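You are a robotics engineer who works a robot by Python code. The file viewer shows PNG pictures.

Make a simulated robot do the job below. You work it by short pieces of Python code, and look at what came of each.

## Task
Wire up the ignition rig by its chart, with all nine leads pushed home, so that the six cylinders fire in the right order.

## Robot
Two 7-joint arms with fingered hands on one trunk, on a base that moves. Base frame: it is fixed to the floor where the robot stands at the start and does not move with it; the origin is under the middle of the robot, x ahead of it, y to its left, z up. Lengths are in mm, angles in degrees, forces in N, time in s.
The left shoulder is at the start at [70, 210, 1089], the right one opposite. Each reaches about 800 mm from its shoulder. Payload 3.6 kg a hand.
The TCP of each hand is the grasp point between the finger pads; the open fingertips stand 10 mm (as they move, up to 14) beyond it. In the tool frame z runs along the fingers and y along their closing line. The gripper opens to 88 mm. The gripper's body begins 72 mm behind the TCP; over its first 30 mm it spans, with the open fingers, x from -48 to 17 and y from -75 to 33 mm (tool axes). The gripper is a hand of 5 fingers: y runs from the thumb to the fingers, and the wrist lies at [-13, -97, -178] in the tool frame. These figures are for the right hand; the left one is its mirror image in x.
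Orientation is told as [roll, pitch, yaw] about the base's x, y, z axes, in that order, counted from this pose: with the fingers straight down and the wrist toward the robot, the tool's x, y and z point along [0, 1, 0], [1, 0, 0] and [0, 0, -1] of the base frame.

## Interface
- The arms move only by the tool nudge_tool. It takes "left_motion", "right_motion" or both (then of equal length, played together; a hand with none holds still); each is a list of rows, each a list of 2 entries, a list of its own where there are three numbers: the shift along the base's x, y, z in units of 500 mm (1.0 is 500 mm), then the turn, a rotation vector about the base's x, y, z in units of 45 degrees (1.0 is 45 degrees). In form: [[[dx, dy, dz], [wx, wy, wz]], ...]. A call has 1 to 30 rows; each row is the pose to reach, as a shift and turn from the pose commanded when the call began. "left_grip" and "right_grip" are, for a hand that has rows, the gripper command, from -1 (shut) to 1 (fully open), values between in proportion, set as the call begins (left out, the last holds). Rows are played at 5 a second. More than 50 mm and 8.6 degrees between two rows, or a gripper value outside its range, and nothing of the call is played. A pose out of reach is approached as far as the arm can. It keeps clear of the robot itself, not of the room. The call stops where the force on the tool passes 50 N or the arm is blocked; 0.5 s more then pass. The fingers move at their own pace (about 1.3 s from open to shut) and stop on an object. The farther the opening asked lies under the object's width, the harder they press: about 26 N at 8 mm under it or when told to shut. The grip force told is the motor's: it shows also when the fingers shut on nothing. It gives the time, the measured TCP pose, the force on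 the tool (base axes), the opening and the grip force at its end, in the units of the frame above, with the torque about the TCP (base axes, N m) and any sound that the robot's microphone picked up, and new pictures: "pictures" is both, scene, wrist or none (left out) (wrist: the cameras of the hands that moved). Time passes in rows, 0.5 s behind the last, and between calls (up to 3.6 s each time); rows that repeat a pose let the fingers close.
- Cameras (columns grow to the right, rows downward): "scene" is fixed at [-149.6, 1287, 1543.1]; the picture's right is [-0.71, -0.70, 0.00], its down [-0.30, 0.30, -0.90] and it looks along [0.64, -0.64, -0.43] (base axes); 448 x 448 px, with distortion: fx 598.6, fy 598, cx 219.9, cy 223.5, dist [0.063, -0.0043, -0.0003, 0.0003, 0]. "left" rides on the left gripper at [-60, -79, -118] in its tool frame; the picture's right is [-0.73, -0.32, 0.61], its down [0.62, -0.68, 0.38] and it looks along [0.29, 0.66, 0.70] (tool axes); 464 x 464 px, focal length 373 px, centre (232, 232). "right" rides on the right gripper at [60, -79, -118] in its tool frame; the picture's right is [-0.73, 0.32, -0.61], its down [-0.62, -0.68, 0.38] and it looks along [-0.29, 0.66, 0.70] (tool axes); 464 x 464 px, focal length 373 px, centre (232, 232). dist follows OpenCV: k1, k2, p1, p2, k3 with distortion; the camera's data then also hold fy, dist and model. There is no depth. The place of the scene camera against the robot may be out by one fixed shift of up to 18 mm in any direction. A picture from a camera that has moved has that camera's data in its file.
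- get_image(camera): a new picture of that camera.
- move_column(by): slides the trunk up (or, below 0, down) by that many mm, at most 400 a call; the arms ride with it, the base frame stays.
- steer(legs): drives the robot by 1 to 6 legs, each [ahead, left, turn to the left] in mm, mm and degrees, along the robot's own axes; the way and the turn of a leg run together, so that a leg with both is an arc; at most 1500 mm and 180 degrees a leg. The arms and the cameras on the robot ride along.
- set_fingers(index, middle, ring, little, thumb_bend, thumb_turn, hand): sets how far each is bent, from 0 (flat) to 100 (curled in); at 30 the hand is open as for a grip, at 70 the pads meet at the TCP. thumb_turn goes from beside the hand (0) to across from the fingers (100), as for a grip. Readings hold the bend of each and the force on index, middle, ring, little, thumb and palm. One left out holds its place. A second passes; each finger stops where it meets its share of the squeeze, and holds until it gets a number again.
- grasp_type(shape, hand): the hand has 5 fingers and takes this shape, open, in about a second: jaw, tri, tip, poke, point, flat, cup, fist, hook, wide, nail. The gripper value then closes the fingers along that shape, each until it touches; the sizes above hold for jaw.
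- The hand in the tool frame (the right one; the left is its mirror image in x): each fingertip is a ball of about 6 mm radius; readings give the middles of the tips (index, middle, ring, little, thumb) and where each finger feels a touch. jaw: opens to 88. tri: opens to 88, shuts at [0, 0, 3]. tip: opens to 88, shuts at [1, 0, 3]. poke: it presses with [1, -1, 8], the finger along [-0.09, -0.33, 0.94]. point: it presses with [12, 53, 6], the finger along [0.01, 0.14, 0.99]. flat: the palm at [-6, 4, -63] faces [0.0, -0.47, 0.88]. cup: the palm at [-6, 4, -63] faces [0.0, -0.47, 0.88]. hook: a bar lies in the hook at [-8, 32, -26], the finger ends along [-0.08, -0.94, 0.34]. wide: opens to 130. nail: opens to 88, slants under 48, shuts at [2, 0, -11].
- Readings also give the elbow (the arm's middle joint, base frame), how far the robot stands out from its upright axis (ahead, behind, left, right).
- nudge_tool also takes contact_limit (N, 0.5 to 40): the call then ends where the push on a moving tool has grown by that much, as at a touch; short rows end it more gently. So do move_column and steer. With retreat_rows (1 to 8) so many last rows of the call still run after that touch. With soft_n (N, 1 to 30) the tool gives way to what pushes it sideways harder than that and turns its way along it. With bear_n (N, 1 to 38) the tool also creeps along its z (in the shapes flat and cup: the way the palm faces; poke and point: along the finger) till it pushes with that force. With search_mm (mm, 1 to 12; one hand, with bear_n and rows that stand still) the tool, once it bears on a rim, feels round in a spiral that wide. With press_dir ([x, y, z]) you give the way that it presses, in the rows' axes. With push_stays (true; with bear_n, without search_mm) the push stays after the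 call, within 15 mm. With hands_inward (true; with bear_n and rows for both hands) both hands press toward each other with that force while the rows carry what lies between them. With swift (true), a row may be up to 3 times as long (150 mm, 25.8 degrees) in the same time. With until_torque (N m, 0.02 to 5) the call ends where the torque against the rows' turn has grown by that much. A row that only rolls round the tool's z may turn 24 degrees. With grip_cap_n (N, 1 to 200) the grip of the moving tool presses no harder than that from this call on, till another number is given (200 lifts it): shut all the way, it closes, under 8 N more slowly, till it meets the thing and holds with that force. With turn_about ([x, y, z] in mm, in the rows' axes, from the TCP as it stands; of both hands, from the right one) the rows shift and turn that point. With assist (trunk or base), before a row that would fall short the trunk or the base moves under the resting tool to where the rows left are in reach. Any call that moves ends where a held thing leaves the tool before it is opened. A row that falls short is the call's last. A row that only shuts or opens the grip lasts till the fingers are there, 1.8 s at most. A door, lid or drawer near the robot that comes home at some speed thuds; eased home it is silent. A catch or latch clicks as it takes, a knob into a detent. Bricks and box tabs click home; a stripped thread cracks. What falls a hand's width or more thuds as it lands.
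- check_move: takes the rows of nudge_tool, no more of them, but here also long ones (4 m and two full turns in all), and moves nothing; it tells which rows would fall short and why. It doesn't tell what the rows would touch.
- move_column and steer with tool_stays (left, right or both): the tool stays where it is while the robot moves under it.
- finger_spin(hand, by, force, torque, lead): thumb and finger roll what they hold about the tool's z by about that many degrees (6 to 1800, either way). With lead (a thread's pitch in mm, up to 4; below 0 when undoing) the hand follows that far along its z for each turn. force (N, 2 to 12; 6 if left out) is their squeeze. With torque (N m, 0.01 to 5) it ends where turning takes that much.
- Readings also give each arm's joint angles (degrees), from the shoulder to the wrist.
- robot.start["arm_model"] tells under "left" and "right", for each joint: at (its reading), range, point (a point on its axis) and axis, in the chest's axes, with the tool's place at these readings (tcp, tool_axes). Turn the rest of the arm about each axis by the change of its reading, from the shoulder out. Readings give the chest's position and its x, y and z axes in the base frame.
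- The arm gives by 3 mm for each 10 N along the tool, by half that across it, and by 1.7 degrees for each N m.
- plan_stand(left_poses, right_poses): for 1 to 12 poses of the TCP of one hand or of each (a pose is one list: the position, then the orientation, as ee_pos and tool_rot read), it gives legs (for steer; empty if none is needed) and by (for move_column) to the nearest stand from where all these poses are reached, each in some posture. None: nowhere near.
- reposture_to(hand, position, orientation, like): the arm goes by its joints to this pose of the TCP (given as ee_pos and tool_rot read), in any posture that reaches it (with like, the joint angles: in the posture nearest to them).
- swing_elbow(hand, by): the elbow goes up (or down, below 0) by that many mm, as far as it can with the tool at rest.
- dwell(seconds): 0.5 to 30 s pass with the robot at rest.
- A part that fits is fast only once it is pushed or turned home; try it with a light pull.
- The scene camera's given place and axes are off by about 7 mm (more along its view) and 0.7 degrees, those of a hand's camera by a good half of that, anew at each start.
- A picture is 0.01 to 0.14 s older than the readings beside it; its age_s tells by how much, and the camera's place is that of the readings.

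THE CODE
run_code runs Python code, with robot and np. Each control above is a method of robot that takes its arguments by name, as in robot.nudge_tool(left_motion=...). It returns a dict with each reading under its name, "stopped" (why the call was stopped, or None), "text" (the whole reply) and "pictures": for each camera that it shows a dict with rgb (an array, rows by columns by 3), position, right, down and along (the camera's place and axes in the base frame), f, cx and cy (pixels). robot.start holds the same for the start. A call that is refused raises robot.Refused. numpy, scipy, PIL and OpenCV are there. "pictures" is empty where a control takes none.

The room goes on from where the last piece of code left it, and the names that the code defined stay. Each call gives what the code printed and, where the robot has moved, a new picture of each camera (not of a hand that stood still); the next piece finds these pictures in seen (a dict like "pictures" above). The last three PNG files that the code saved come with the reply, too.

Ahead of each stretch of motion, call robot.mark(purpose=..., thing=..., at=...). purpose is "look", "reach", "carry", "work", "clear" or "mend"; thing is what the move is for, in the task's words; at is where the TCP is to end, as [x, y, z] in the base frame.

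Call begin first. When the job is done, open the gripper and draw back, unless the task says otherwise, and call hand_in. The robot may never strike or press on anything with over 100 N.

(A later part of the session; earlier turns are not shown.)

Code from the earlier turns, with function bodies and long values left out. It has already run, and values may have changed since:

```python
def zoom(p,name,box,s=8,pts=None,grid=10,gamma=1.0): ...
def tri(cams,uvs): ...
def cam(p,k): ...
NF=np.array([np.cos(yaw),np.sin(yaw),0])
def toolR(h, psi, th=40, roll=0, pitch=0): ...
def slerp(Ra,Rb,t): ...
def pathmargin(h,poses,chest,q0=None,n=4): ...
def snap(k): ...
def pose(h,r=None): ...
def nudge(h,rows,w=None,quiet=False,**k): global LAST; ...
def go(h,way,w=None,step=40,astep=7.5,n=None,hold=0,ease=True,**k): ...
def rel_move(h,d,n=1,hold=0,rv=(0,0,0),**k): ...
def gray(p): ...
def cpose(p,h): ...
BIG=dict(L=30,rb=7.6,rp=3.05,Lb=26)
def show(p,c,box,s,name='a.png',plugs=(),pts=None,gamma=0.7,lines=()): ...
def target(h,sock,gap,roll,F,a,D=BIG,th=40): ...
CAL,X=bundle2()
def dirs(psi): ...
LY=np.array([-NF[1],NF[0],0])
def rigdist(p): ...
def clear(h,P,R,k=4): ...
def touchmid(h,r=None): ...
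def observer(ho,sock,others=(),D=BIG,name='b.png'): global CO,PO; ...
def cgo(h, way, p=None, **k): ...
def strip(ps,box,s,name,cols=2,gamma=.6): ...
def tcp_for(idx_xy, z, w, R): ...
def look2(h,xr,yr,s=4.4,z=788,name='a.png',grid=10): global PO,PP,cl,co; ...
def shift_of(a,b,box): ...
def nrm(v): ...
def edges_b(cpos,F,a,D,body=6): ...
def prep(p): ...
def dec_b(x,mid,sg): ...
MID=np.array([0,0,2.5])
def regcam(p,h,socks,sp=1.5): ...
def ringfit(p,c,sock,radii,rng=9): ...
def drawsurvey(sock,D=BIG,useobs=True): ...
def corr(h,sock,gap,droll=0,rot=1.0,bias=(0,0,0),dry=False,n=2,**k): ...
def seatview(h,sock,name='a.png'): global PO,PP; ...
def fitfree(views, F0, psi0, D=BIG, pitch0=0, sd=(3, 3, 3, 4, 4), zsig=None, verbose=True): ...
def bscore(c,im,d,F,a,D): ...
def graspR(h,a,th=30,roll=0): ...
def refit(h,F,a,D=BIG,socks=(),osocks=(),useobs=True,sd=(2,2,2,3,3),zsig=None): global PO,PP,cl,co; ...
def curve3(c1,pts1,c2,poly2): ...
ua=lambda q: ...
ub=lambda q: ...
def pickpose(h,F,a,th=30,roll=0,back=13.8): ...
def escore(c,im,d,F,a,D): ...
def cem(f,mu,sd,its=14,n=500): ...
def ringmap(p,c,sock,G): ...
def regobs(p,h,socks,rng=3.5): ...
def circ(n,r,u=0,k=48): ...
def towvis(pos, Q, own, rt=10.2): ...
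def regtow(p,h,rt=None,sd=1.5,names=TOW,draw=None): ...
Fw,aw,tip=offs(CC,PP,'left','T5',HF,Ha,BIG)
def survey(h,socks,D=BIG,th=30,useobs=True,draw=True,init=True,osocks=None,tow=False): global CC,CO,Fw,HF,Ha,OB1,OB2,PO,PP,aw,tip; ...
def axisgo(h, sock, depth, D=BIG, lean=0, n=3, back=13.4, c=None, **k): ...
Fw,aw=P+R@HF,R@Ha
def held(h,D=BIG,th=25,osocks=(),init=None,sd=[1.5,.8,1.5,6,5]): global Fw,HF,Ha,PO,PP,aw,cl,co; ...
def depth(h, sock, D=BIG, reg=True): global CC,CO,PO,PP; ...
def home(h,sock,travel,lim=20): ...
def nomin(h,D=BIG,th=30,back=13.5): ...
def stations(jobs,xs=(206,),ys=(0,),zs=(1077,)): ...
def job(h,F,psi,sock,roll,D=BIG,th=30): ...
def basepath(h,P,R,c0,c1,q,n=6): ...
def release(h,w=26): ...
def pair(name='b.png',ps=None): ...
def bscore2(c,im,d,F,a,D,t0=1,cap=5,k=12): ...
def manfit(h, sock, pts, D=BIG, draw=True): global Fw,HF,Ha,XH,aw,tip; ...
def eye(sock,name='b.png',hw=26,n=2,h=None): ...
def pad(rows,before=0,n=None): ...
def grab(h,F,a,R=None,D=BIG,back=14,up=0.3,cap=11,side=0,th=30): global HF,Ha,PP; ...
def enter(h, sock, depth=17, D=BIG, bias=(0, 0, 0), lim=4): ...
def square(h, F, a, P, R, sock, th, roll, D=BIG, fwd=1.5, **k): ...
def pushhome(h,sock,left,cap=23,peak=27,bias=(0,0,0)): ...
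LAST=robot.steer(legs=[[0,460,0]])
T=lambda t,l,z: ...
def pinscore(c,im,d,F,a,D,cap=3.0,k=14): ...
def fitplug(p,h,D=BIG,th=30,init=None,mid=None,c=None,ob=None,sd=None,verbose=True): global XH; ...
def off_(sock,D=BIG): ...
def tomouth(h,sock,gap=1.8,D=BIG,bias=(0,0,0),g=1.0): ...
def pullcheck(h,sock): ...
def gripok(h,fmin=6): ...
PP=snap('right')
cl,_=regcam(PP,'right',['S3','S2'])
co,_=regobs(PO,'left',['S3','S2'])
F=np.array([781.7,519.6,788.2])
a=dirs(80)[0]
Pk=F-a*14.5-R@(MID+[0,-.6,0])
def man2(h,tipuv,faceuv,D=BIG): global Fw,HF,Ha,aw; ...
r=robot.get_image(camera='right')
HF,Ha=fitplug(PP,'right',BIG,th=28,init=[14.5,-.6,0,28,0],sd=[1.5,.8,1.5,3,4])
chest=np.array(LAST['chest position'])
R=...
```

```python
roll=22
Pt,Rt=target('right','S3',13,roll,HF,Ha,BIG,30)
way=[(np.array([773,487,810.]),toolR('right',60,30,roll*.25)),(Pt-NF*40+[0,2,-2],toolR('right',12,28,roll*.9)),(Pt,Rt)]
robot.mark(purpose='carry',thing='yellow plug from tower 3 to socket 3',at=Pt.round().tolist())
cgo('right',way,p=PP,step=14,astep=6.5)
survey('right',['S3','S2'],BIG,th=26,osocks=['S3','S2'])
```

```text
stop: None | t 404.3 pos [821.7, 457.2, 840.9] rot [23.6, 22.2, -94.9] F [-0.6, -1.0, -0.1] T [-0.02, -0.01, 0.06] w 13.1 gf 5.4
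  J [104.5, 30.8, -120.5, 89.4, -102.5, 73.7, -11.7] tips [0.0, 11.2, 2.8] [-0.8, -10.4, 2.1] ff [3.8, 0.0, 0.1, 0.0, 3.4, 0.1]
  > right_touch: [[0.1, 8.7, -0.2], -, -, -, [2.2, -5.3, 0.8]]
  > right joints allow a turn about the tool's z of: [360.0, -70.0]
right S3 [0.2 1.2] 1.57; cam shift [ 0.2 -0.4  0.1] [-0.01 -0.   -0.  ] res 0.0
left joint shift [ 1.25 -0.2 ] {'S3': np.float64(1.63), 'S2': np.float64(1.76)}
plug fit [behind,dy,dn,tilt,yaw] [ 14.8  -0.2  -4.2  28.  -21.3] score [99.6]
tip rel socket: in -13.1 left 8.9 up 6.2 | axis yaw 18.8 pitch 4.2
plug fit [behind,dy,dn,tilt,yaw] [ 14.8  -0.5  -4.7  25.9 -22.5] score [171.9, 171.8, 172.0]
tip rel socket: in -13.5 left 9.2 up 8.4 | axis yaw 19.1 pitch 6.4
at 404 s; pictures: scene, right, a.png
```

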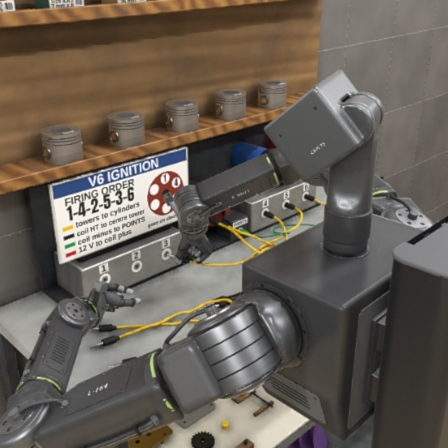

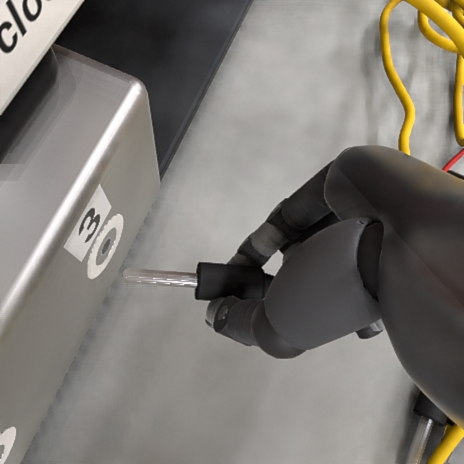

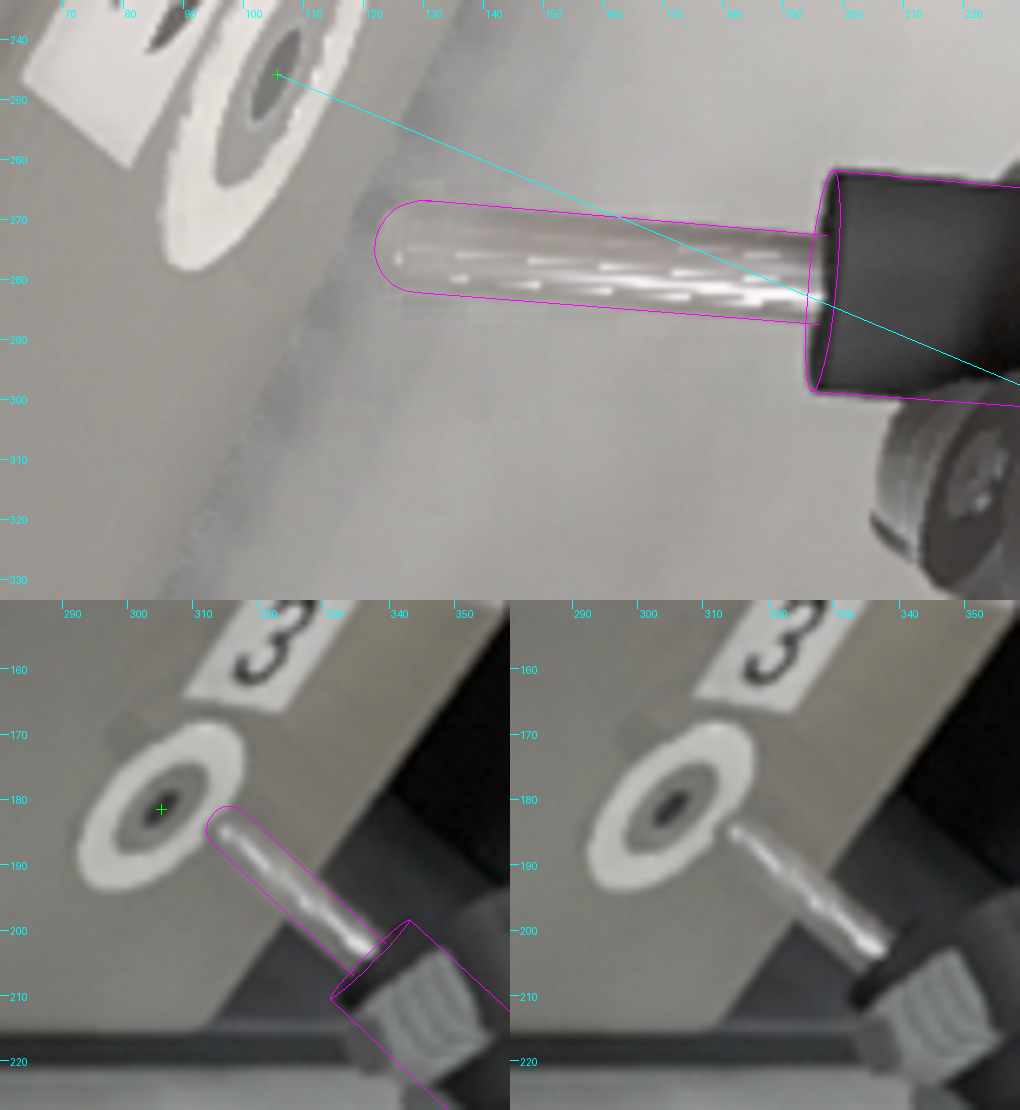

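```python
robot.mark(purpose='work',thing='push the yellow plug into socket 3',at=(X['S3']-NF*26).round().tolist())
tomouth('right','S3',1.6)
survey('right',['S3','S2'],BIG,th=26,osocks=['S3','S2'])
def enter2(h,sock,depth=18,D=BIG,back=14,bias=(0,0,0),lim=4,dry=False):
    # centre the tip, then pivot the plug about the mouth while it slides in
    Lp=D['L']+back;M0=tip-aw*Lp;X0=X[sock]+np.array(bias);al=np.degrees(np.arccos(np.clip(aw@NF,-1,1)));rp=D['rp']
    def pin(d,t):
        a=nrm(aw*(1-t)+NF*t)
        piv=d/2 if d>2*rp else d-rp*.9
        return X0+NF*piv-a*(Lp-(d-piv))-M0
    gap=(X0-(tip-aw*rp))@NF-rp;k=rp/3.05
    prof=[(-min(1.2,gap*.7),0),(1.5*k,0),(3.8*k,.03)]
    if al>12: prof+=[(4.8*k,.25),(6*k,.5),(8*k,.78),(10.5*k,1),(14*k,1)]
    elif al>4.5: prof+=[(5.3*k,.4),(7*k,.75),(9.5*k,1),(13.5*k,1)]
    else: prof+=[(8*k,.8),(12.5*k,1)]
    prof=[p for p in prof if p[0]<depth-1]+[(depth,1)]
    ds=[pin(d,t) for d,t in prof]
    if dry: print(np.round(ds,1));return
    return nudge(h,[[(d/500).tolist(),[0,0,0]] for d in ds],contact_limit=lim)
enter2('right','S3',19,dry=True)
```

```text
stop: None | t 405.3 pos [832.9, 446.3, 832.1] rot [23.7, 22.1, -94.8] F [-1.1, -0.8, -0.7] T [-0.02, -0.02, 0.03] w 12.5 gf 4.8
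  J [103.0, 30.6, -120.6, 85.8, -102.8, 72.1, -14.3] tips [1.7, 9.8, 2.5] [-1.0, -10.0, 1.7] ff [2.5, 0.0, 0.1, 0.0, 2.4, 0.0]
  > right_touch: [[-0.3, 7.6, -1.7], -, -, -, [2.2, -6.0, -0.9]]
  > right joints allow a turn about the tool's z of: [360.0, -70.0]
right S3 [-1.3  3.3] 1.31; cam shift [ 0.  -1.3  0.2] [-0.02 -0.   -0.  ] res 0.1
left joint shift [ 1.35 -0.3 ] {'S3': np.float64(1.49), 'S2': np.float64(1.82)}
plug fit [behind,dy,dn,tilt,yaw] [ 13.7  -0.   -4.6  37.1 -11.2] score [94.1]
tip rel socket: in -0.1 left -5.1 up -10.8 | axis yaw 13.0 pitch -7.9
plug fit [behind,dy,dn,tilt,yaw] [ 15.   -1.7  -8.7  20.8 -24. ] score [161.8, 161.6, 161.5]
tip rel socket: in -2.0 left -0.4 up 8.6 | axis yaw 18.7 pitch 11.3
[[ 0.7  1.2 -8. ]
 [ 3.4  1.1 -8. ]
 [ 5.5  1.4 -7.8]
 [ 5.5  4.2 -6.1]
 [ 5.9  7.5 -4.1]
 [ 7.4 11.3 -1.7]
 [ 9.9 14.1  0.1]
 [13.4 14.   0.1]
 [18.4 13.8  0.1]]
at 405 s; pictures: scene, right, a.png
```

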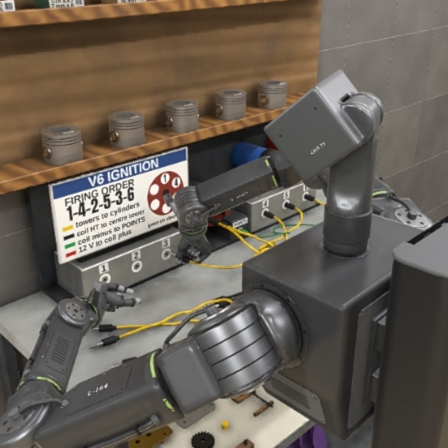

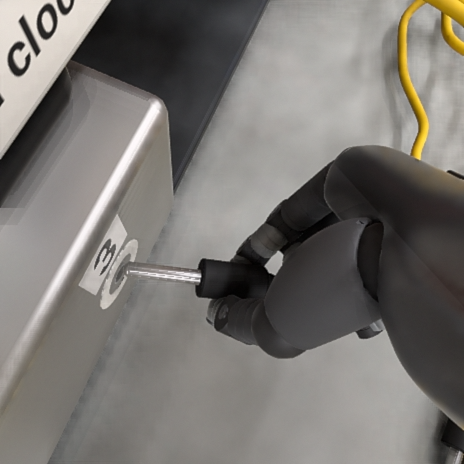

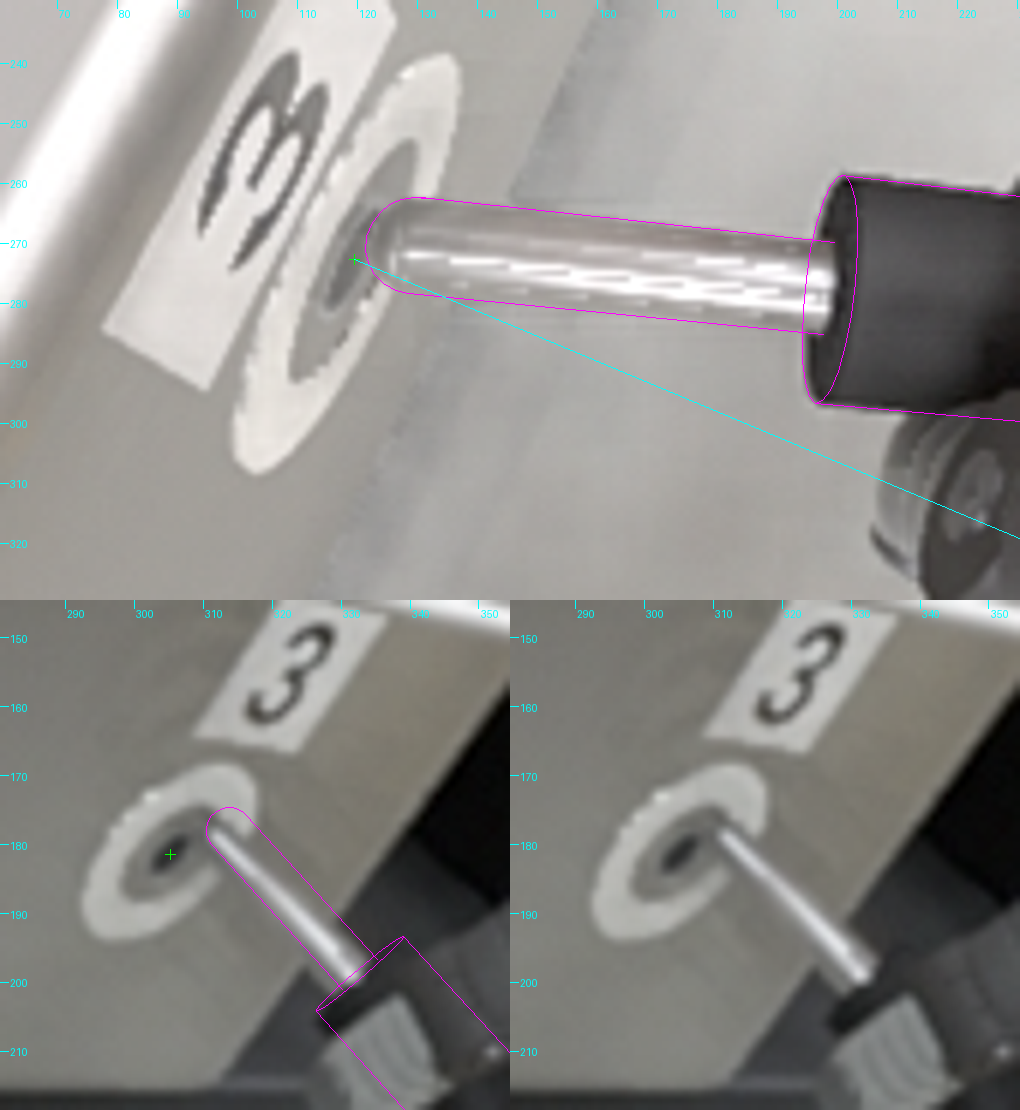

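```python
P,R=pose('right');chest=np.array(LAST['chest position'])
Rn=toolR('right',22,30);Pn=np.array([795,448,800.])
way=[(P-NF*18+[0,0,-4],slerp(R,Rn,.3)),(Pn,Rn)]
print([(round(m),q.tolist()) for m,q in pathmargin('right',[(P,R)]+way+[(Pn-[0,0,10],Rn)],chest,q0=LAST['right_joint angles'])],clear('right',Pn-[0,0,10],Rn))
robot.mark(purpose='mend',thing='yellow plug for cylinder 3: rest it and pinch it anew',at=[795,448,790])
go('right',way,step=14,astep=6.5,quiet=True)
rel_move('right',[0,0,-12],n=2,contact_limit=2.5)
rel_move('right',[0,0,1.5],n=1,hold=3,w=27)
F,a=refit('right',np.array([808,453,788.2]),dirs(22)[0],useobs=False,sd=(6,5,1,14,2),zsig=.3)
pair()
```

```text
[(9, [103.0, 30.0, -121.0, 85.0, -102.0, 72.0, -14.0]), (9, [105.0, 31.0, -124.0, 94.0, -111.0, 72.0, -12.0]), (6, [102.0, 32.0, -130.0, 105.0, -134.0, 75.0, -12.0]), (6, [100.0, 31.0, -130.0, 104.0, -136.0, 75.0, -12.0])] [(16, 'pip3', 'table'), (16, 'pip4', 'table'), (18, 'pip2', 'table'), (26, 'pip1', 'table')]
stop: stopped in row 2 (right hand): the force on the tool changed by as much as was asked; the commanded pose now lies on the row's line, as far along as the tool got | t 408.7 pos [795.6, 449.8, 789.9] rot [30.1, 0.0, -68.4] F [-0.2, -1.0, 2.2] T [0.01, -0.01, 0.0] w 6.8 gf 5.8
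  J [103.5, 29.1, -133.9, 104.1, -133.5, 72.8, -8.7] tips [0.7, 7.9, 3.0] [-0.6, -7.4, 1.9] ff [4.7, 0.1, 0.0, 0.1, 6.2, 0.0]
  > right_touch: [[0.9, 7.9, -3.5], -, -, -, [-0.2, -7.0, -0.5]]
  > right joints allow a turn about the tool's z of: [360.0, -30.0]
  > stopped in row 2 (right hand): the force on the tool changed by as much as was asked; the commanded pose now lies on the row's line, as far along as the tool got
stop: None | t 410.1 pos [795.8, 449.4, 790.2] rot [30.1, 0.0, -68.4] F [-0.1, 0.2, 1.2] T [0.02, 0.02, -0.02] w 29.3 gf 0.0
  J [103.6, 29.2, -133.9, 104.1, -133.4, 72.8, -8.7] tips [0.3, 20.5, 2.8] [0.7, -23.6, 3.4] ff [0.1, 0.0, 0.1, 0.0, 0.5, 0.0]
  > right_touch: [-, -, -, -, [-2.8, -24.1, 8.8]]
  > right joints allow a turn about the tool's z of: [360.0, -30.0]
plug at [802.4 466.2 788.3  72.    0.5] score 99.5
body centre in tool [ 2.3 -3.7  4.5] axis [ 0.56 -0.77  0.31]
at 410 s; pictures: scene, right, a.png, b.png
```

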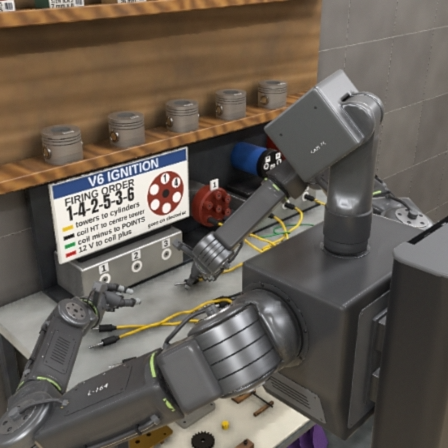

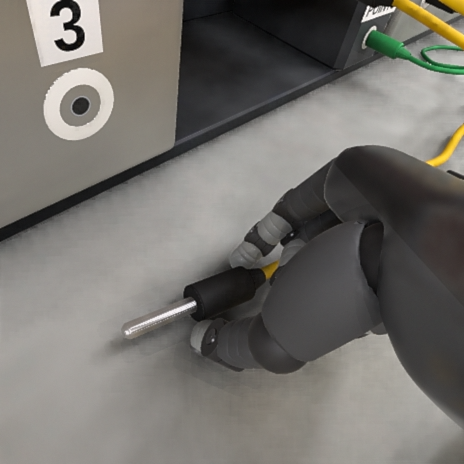

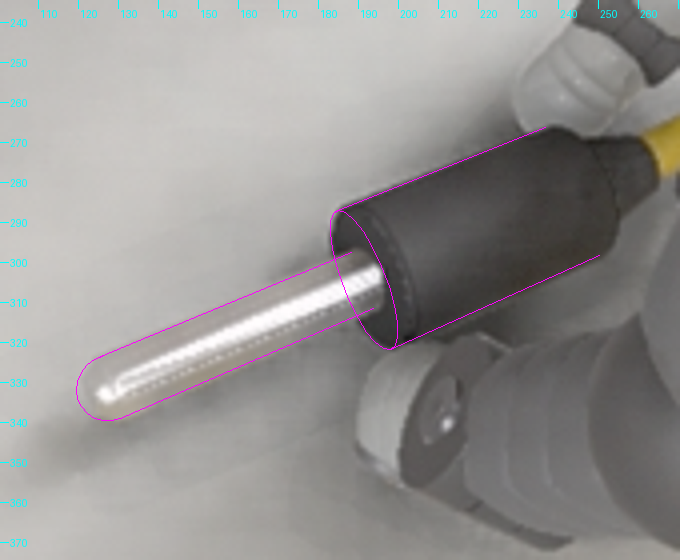

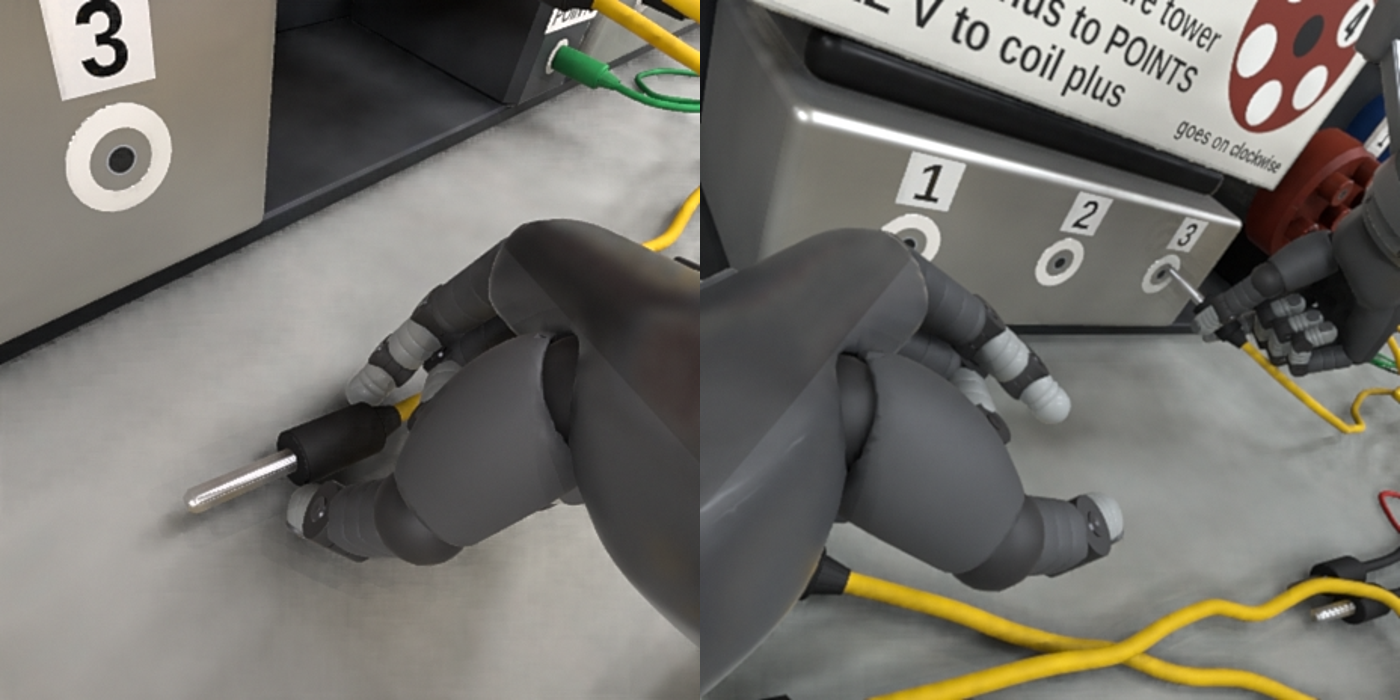

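```python
PO=snap('left');co=cam(PO,'left');ps=snap('scene')
zoom(PO,'a.png',(290,150,464,400),4,gamma=.7)
zoom(ps,'b.png',(160,170,340,320),6,gamma=.8)
zoom(PP,'c.png',(330,0,464,200),4)
```

```text
at 410 s; pictures: a.png, b.png, c.png
```

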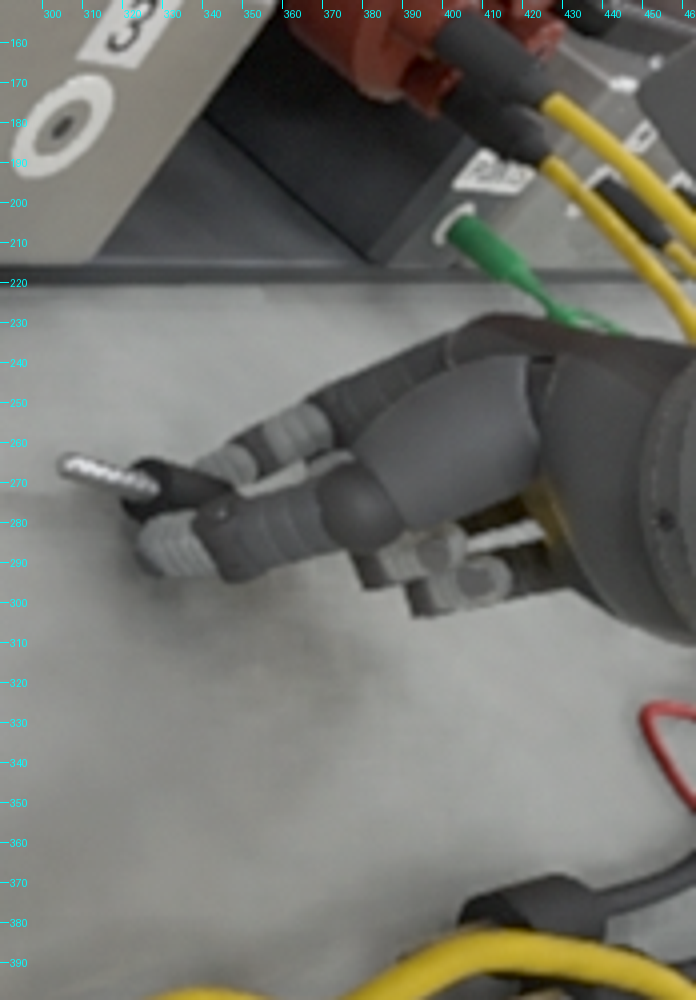

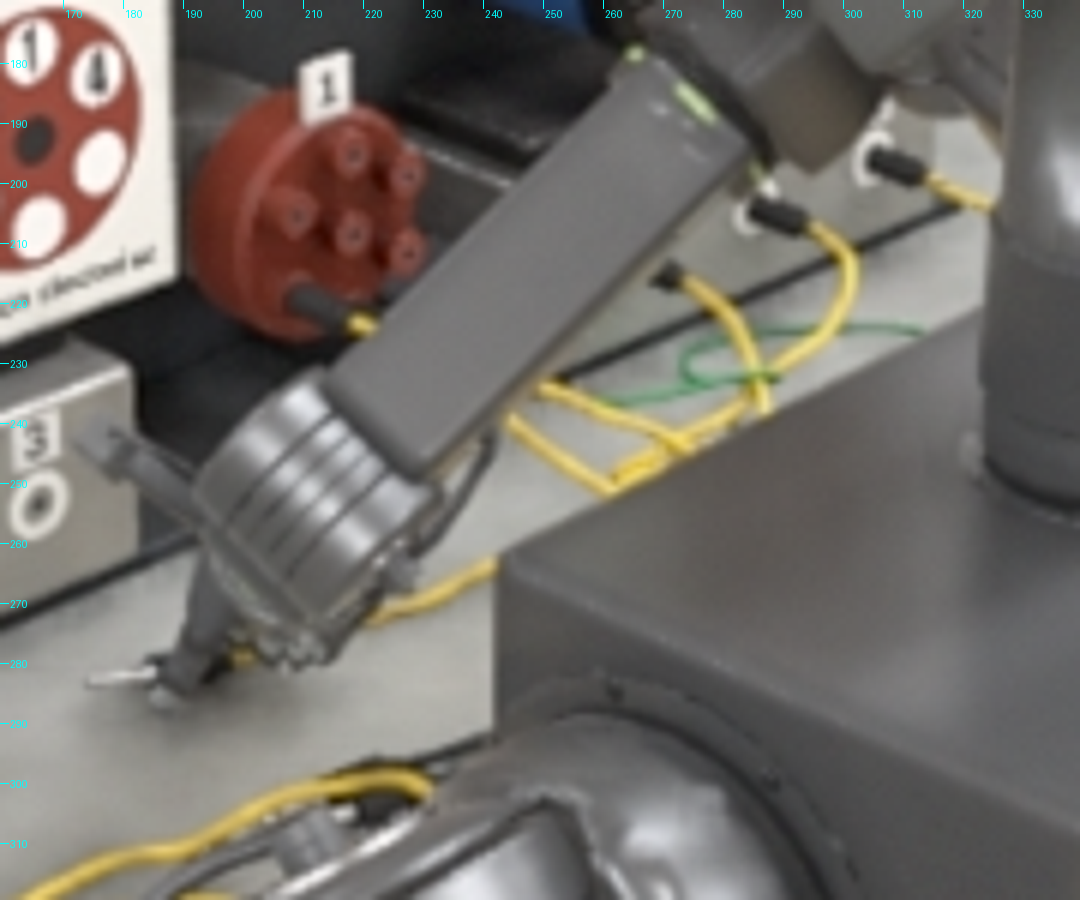

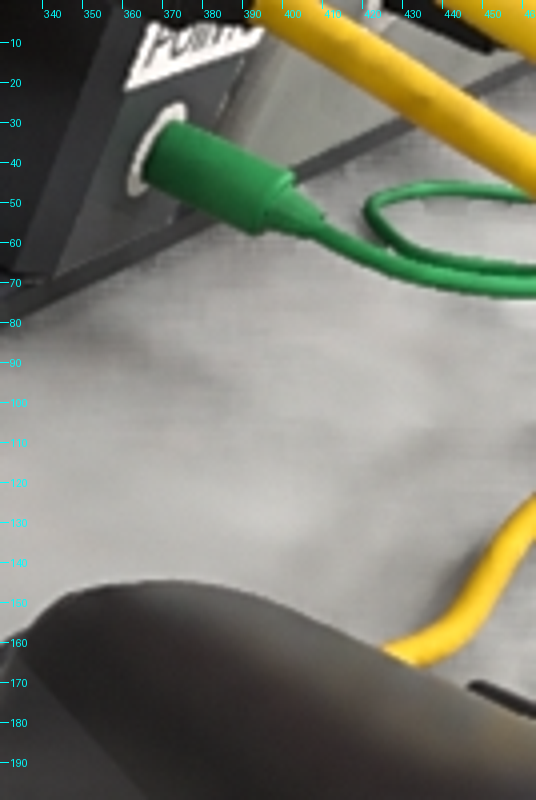

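```python
R=graspR('right',a,30);Pk=F-a*14.5-R@(MID+[0,-.6,0]);Pk[2]=792.5
P,R0=cpose(PP,'right')
cgo('right',[((P+Pk)/2+[0,0,2],slerp(R0,R,.5)),(Pk,R)],p=PP,step=10,astep=8)
F,a=refit('right',F,a,useobs=False,sd=(3,3,1,6,2),zsig=.3)
PO=snap('left');co=regobs(PO,'left',['S3','S2'])[0];q=co.proj(F);P,R=cpose(PP,'right');ft=np.array(LAST['right_fingertips'])
show(PO,co,(q[0]-40,q[1]-35,q[0]+40,q[1]+35),10,'b.png',plugs=[(F,a,BIG)],pts=[P+R@ft[0],P+R@ft[4]],gamma=.7)
```

```text
stop: None | t 414.2 pos [794.6, 451.4, 795.7] rot [-0.8, 0.6, 38.7] F [0.2, 0.4, 0.0] T [-0.02, -0.01, 0.01] w 27.8 gf 5.3
  J [96.4, 47.4, -117.1, 91.7, -91.7, 31.2, -172.5] tips [0.1, 18.7, 2.6] [0.1, -18.3, 2.4] ff [0.0, 0.0, 0.0, 0.0, 0.2, 0.0]
  > right hand out of reach, approached as far as the arm can: row 16 (row 16: joint 7 at its end (1 is at the shoulder); short by 3.0 mm and 8.0 degrees)
  > right joints allow a turn about the tool's z of: [0.0, 0.0]
plug at [798.2 466.  788.4  74.3   0.4] score 111.0
body centre in tool [2.4 0.  5.6] axis [ 0.58  0.81 -0.02]
left joint shift [ 1.4 -0.1] {'S3': np.float64(1.62), 'S2': np.float64(1.85)}
at 414 s; pictures: scene, right, a.png, b.png
```

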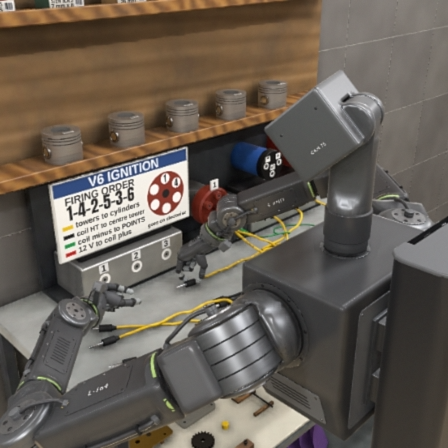

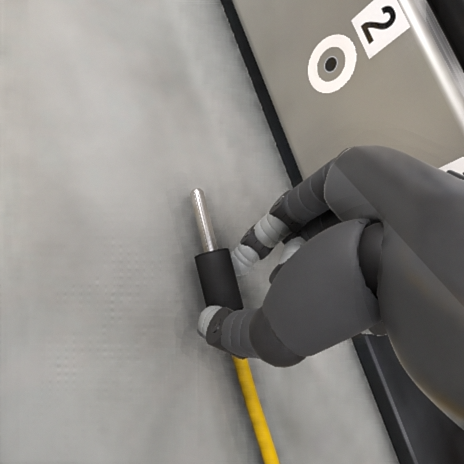

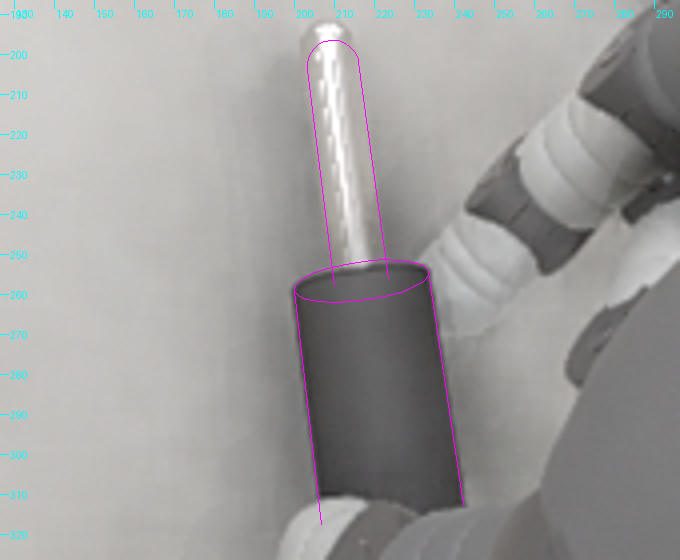

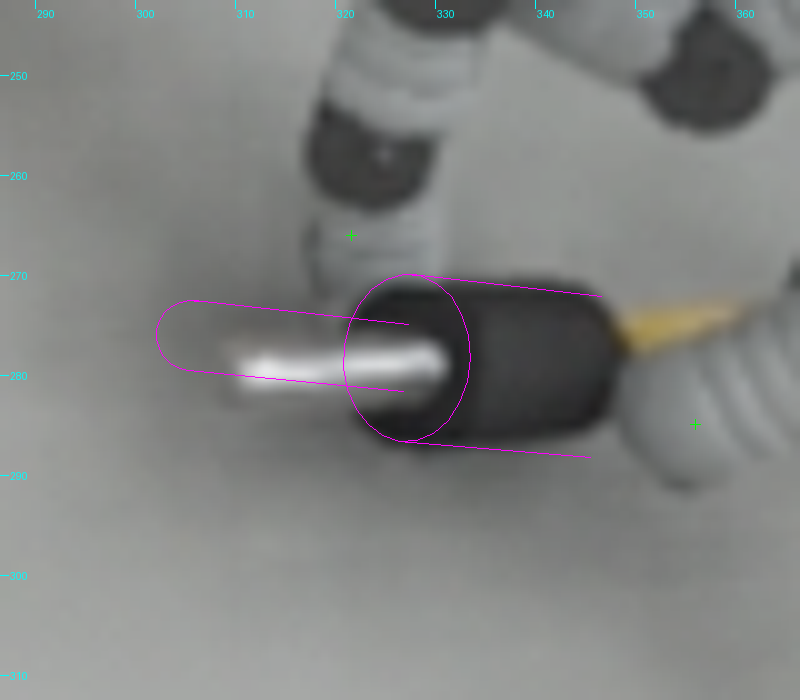

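```python
R0=np.array([[0,1.,0],[1,0,0],[0,0,-1]]).T
print(pose('right')[1].round(3),cpose(PP,'right')[1].round(3))
man2('right',[(207.5,192),(308.5,279.5)],[(216.5,256.5),(328,278.7)])
for q in (Fw,Fw+aw*30): print(cl.proj(q),co.proj(q))
# which globals do my helpers read?
import types,collections
used=collections.defaultdict(list)
for n,f in list(globals().items()):
    if isinstance(f,types.FunctionType):
        st=[f.__code__]
        while st:
            c_=st.pop();st+=[k for k in c_.co_consts if isinstance(k,types.CodeType)]
            import dis
            for ins in dis.get_instructions(c_):
                if ins.opname=='LOAD_GLOBAL' and ins.argval in globals() and not callable(globals()[ins.argval]) and not isinstance(globals()[ins.argval],types.ModuleType): used[ins.argval].append(n)
print({k:len(set(v)) for k,v in used.items()})
```

```text
[[-0.625  0.78   0.001]
 [ 0.78   0.625 -0.017]
 [-0.014 -0.01  -1.   ]] [[-0.625  0.781 -0.   ]
 [ 0.781  0.625 -0.014]
 [-0.011 -0.009 -1.   ]]
len 30.2 hdg 82.7 pitch 5.8 face [797.3 466.1 789. ] tool [10.9 10.4  4.8] [ 0.69  0.71 -0.11] tilt -9.4 yaw 45.6
[216.18001017 256.58054126] [327.98550399 278.53735046]
[204.18307368 193.16822974] [308.50585925 277.61673925]
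{'OBS': 3, 'CAL': 1, 'R0': 2, 'AM': 3, 'QN': 1, 'robot': 6, 'LAST': 9, 'SOCK': 1, 'X': 29, 'VIEWS': 1, 'STAND': 1, 'YAW': 3, 'TOOLOBS': 1, 'MR': 2, 'MP': 2, 'NF': 25, 'MID': 7, 'BIG': 2, 'LY': 6, 'PP': 12, 'PLUGGED': 5, 'PO': 10, 'CC': 5, 'XH': 3, 'HF': 5, 'Ha': 5, 'CO': 6, 'ZT': 2, 'HS': 1, 'RINGS': 3, 'tip': 7, 'Fw': 3, 'aw': 9, 'cl': 4, 'co': 4, 'RNG': 1, 'TOW': 1, 'Z': 1, 'zero': 2, 'C1': 1, 'aC1': 1, 'n1': 1, 'Rk': 1}
at 414 s; pictures: none, as the robot has not moved
```

```python
F=np.array([797.4,466.1,790.6]);a=nrm(dirs(82)[0]+[0,0,.09])
R=graspR('right',a,29);Pk=F-a*14.5-R@(MID+[0,-.6,0]);print(Pk);Pk[2]=792.7
robot.mark(purpose='mend',thing='yellow plug for cylinder 3: pinch anew',at=Pk.round().tolist())
cgo('right',[(Pk,R)],p=PP,step=10,astep=8)
F,a=refit('right',F,a,useobs=True,osocks=['S3','S2'],sd=(2,2,1.5,4,3))
```

```text
[795.78899485 450.32592478 791.36935749]
stop: stopped in row 6 (right hand): the held thing left the tool; the commanded pose is now the measured one | t 416.1 pos [794.6, 450.4, 793.9] rot [13.3, -3.5, 19.6] F [0.1, -1.2, 0.4] T [0.03, 0.0, -0.03] w 27.7 gf 0.1
  J [93.9, 51.5, -116.3, 94.3, -100.0, 24.8, -145.3] tips [1.4, 18.7, 2.8] [0.3, -20.2, 1.5] ff [0.0, 0.0, 0.0, 0.0, 0.0, 0.0]
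  > right joints allow a turn about the tool's z of: [130.0, 0.0]
  > stopped in row 6 (right hand): the held thing left the tool; the commanded pose is now the measured one
left S3 [ 0.9 -0.2] 1.81; S2 [1.  0.1] 1.96; cam shift [ 0.6  0.4 -0.4] [ 0.04 -0.   -0.01] res 0.5
plug at [796.9 466.1 792.   76.5   6.1] score 237.2
body centre in tool [ 2.6 -0.7  3.9] axis [0.83 0.55 0.12]
at 416 s; pictures: scene, right, a.png
```

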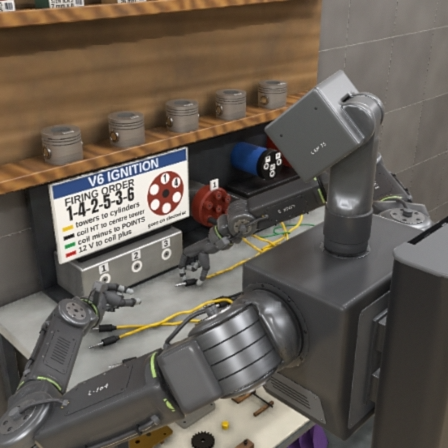

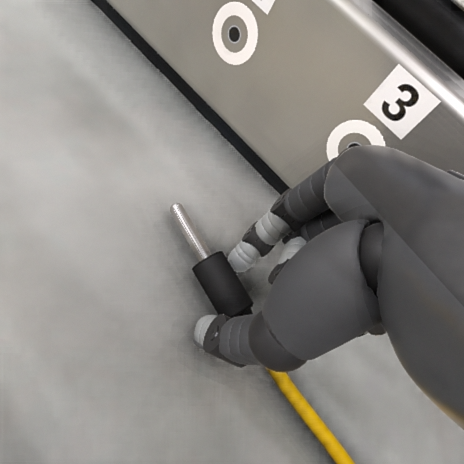

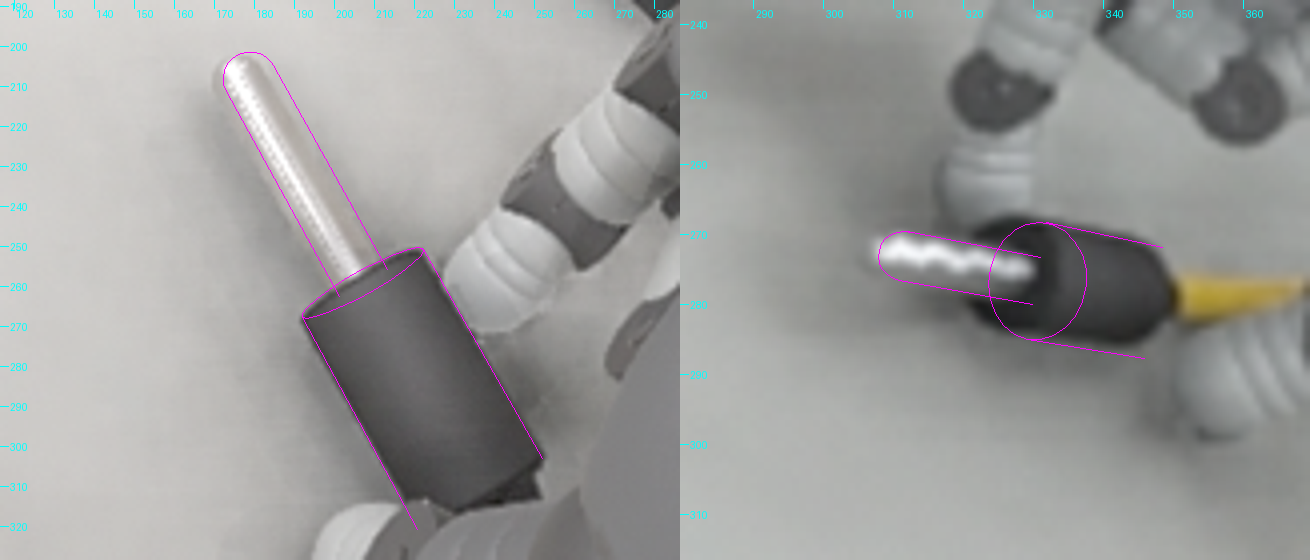

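```python
F=np.array([796.7,466.6,791.0]);a=nrm(dirs(76)[0]+[0,0,.1])
R=graspR('right',a,28);Pk=F-a*14.5-R@(MID+[0,-.6,0]);print(Pk);Pk[2]=792.7
cgo('right',[(Pk,R)],p=PP,step=10,astep=8)
F,a=refit('right',F,a,useobs=True,osocks=['S3','S2'],sd=(2,2,1.5,4,3))
```

```text
[793.45605327 451.109101   791.63682489]
stop: None | t 417.8 pos [792.8, 451.3, 791.7] rot [33.9, 0.1, -13.9] F [-0.4, -0.1, -0.8] T [-0.02, 0.0, 0.0] w 27.8 gf 0.0
  J [77.9, 58.0, -99.6, 102.8, -137.3, 31.7, -83.1] tips [1.4, 18.7, 2.8] [0.3, -20.2, 1.5] ff [0.0, 0.0, 0.1, 0.0, 0.1, 0.0]
  > right joints allow a turn about the tool's z of: [130.0, -120.0]
left S3 [ 1.2 -0.3] 1.81; S2 [ 1.5 -0.1] 1.90; cam shift [ 0.5  0.9 -0.5] [ 0.03  0.   -0.01] res 0.4
plug at [795.1 467.2 793.4  75.6   3.1] score 219.3
body centre in tool [ 3.1 -1.3  1.3] axis [0.86 0.01 0.51]
at 418 s; pictures: scene, right, a.png
```

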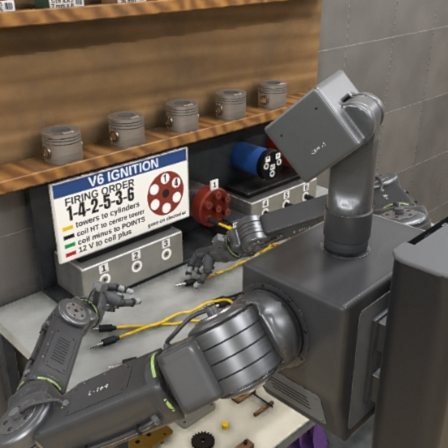

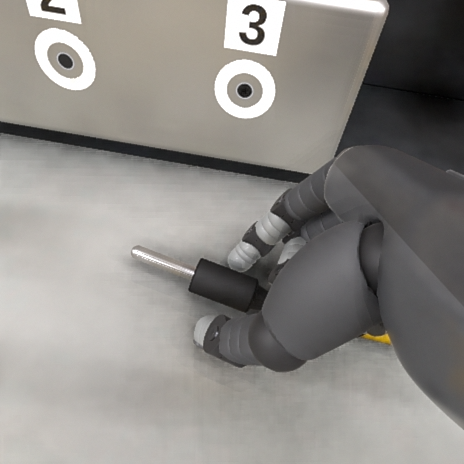

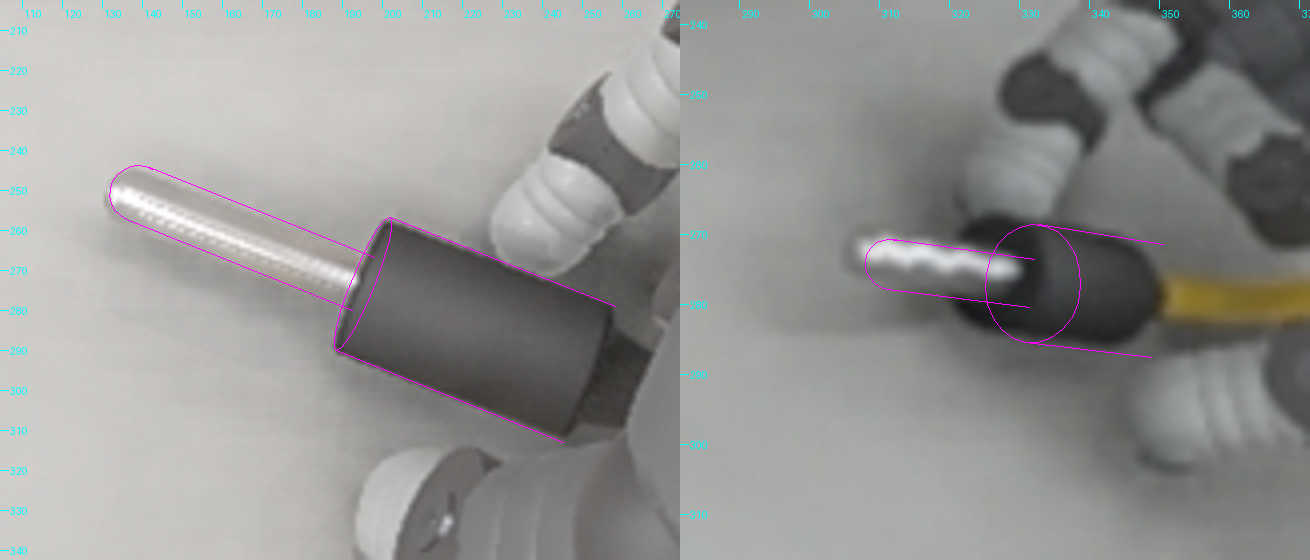

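```python
P,R=cpose(PP,'right');print(P)
rel_move('right',dirs(76)[0]*1.2+[0,0,np.clip(792.8-(P[2]+LAST['right_ee_pos'][2])/2,0,1.2)],n=1,hold=4,w=0,grip_cap_n=11)
PP=snap('right');HF,Ha=fitplug(PP,'right',BIG,th=28,init=[14.5,-.6,0,28,0],sd=[1.5,.8,1.5,3,4])
P,R=cpose(PP,'right');c=cam(PP,'right');q=c.proj(P+R@HF);_=show(PP,c,(q[0]-85,q[1]-70,q[0]+85,q[1]+70),4,'a.png',plugs=[(P+R@HF,R@Ha,BIG)])
```

```text
[792.2425726  450.59061855 792.03254249]
stop: None | t 419.4 pos [791.3, 451.2, 793.1] rot [33.8, 0.1, -13.8] F [-0.7, -0.1, -0.3] T [0.04, 0.0, 0.01] w 12.1 gf 11.0
  J [78.0, 57.8, -99.5, 102.8, -137.2, 31.9, -83.1] tips [1.3, 10.5, 3.3] [-0.4, -11.6, 2.6] ff [10.6, 0.0, 0.1, 0.1, 10.8, 0.1]
  > right_touch: [[-0.2, 7.1, 3.6], -, -, -, [-0.1, -8.0, 2.2]]
  > right joints allow a turn about the tool's z of: [130.0, -120.0]
plug fit [behind,dy,dn,tilt,yaw] [14.2 -2.3  1.8 30.1 -2.8] score [94.0]
at 419 s; pictures: scene, right, a.png
```

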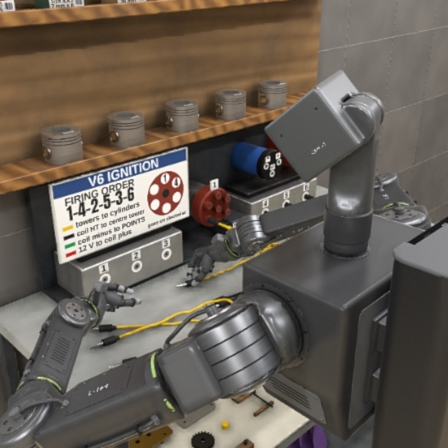

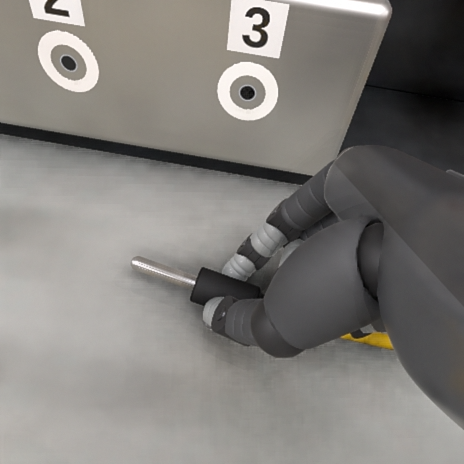

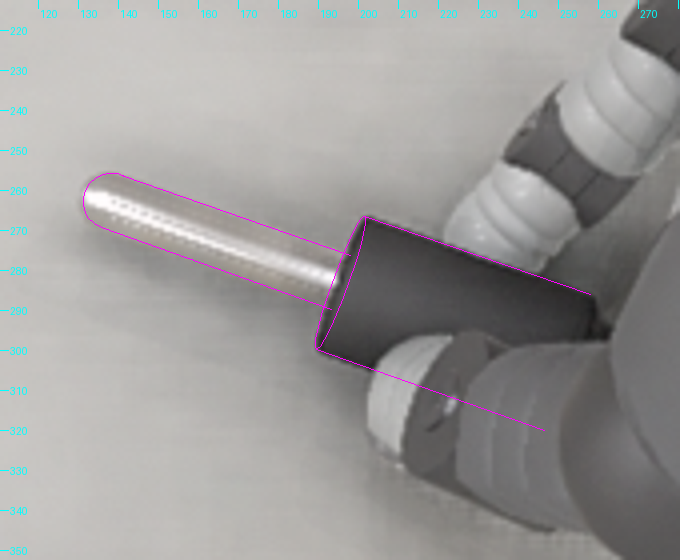

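```python
roll=22
XH=np.array([14.2,-1,.5,28,-2.]);F_,a_=dec_b(XH[None],MID,1);HF,Ha=F_[0],a_[0]
Pt,Rt=target('right','S3',11,roll,HF,Ha,BIG,30);Pt=Pt-LY*4
way=[(np.array([789,450,812.]),toolR('right',62,32,roll*.2)),(Pt-NF*24+[0,-1,-4],toolR('right',20,30,roll*.8)),(Pt,Rt)]
robot.mark(purpose='carry',thing='yellow plug from tower 3 to socket 3',at=Pt.round().tolist())
cgo('right',way,p=PP,step=14,astep=6.5)
survey('right',['S3','S2'],BIG,th=28,osocks=['S3','S2'])
```

```text
stop: None | t 422.7 pos [819.9, 455.8, 839.9] rot [27.1, 22.1, -94.5] F [-0.7, -0.3, -0.5] T [0.0, 0.0, 0.04] w 9.4 gf 11.0
  J [99.0, 34.1, -112.1, 92.1, -111.0, 78.7, -9.2] tips [1.3, 11.0, 3.1] [-0.4, -11.6, 2.6] ff [12.0, 0.0, 0.1, 0.0, 11.1, 0.0]
  > right_touch: [[0.7, 7.4, 2.6], -, -, -, [1.3, -7.4, 3.3]]
  > right joints allow a turn about the tool's z of: [360.0, -70.0]
right S3 [-1.   2.8] 1.69; cam shift [ 0.  -1.2  0.2] [-0.02 -0.   -0.01] res 0.1
left joint shift [ 1.45 -0.2 ] {'S3': np.float64(1.62), 'S2': np.float64(1.71)}
plug fit [behind,dy,dn,tilt,yaw] [ 14.8  -1.6   2.2  35.2 -13.5] score [110.5]
tip rel socket: in -12.3 left 7.2 up -2.1 | axis yaw 13.4 pitch -2.2
plug fit [behind,dy,dn,tilt,yaw] [ 15.1  -0.8   3.3  35.5 -13.2] score [169.9, 169.9, 169.8]
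tip rel socket: in -12.1 left 6.9 up -3.8 | axis yaw 13.3 pitch -2.6
at 423 s; pictures: scene, right, a.png
```

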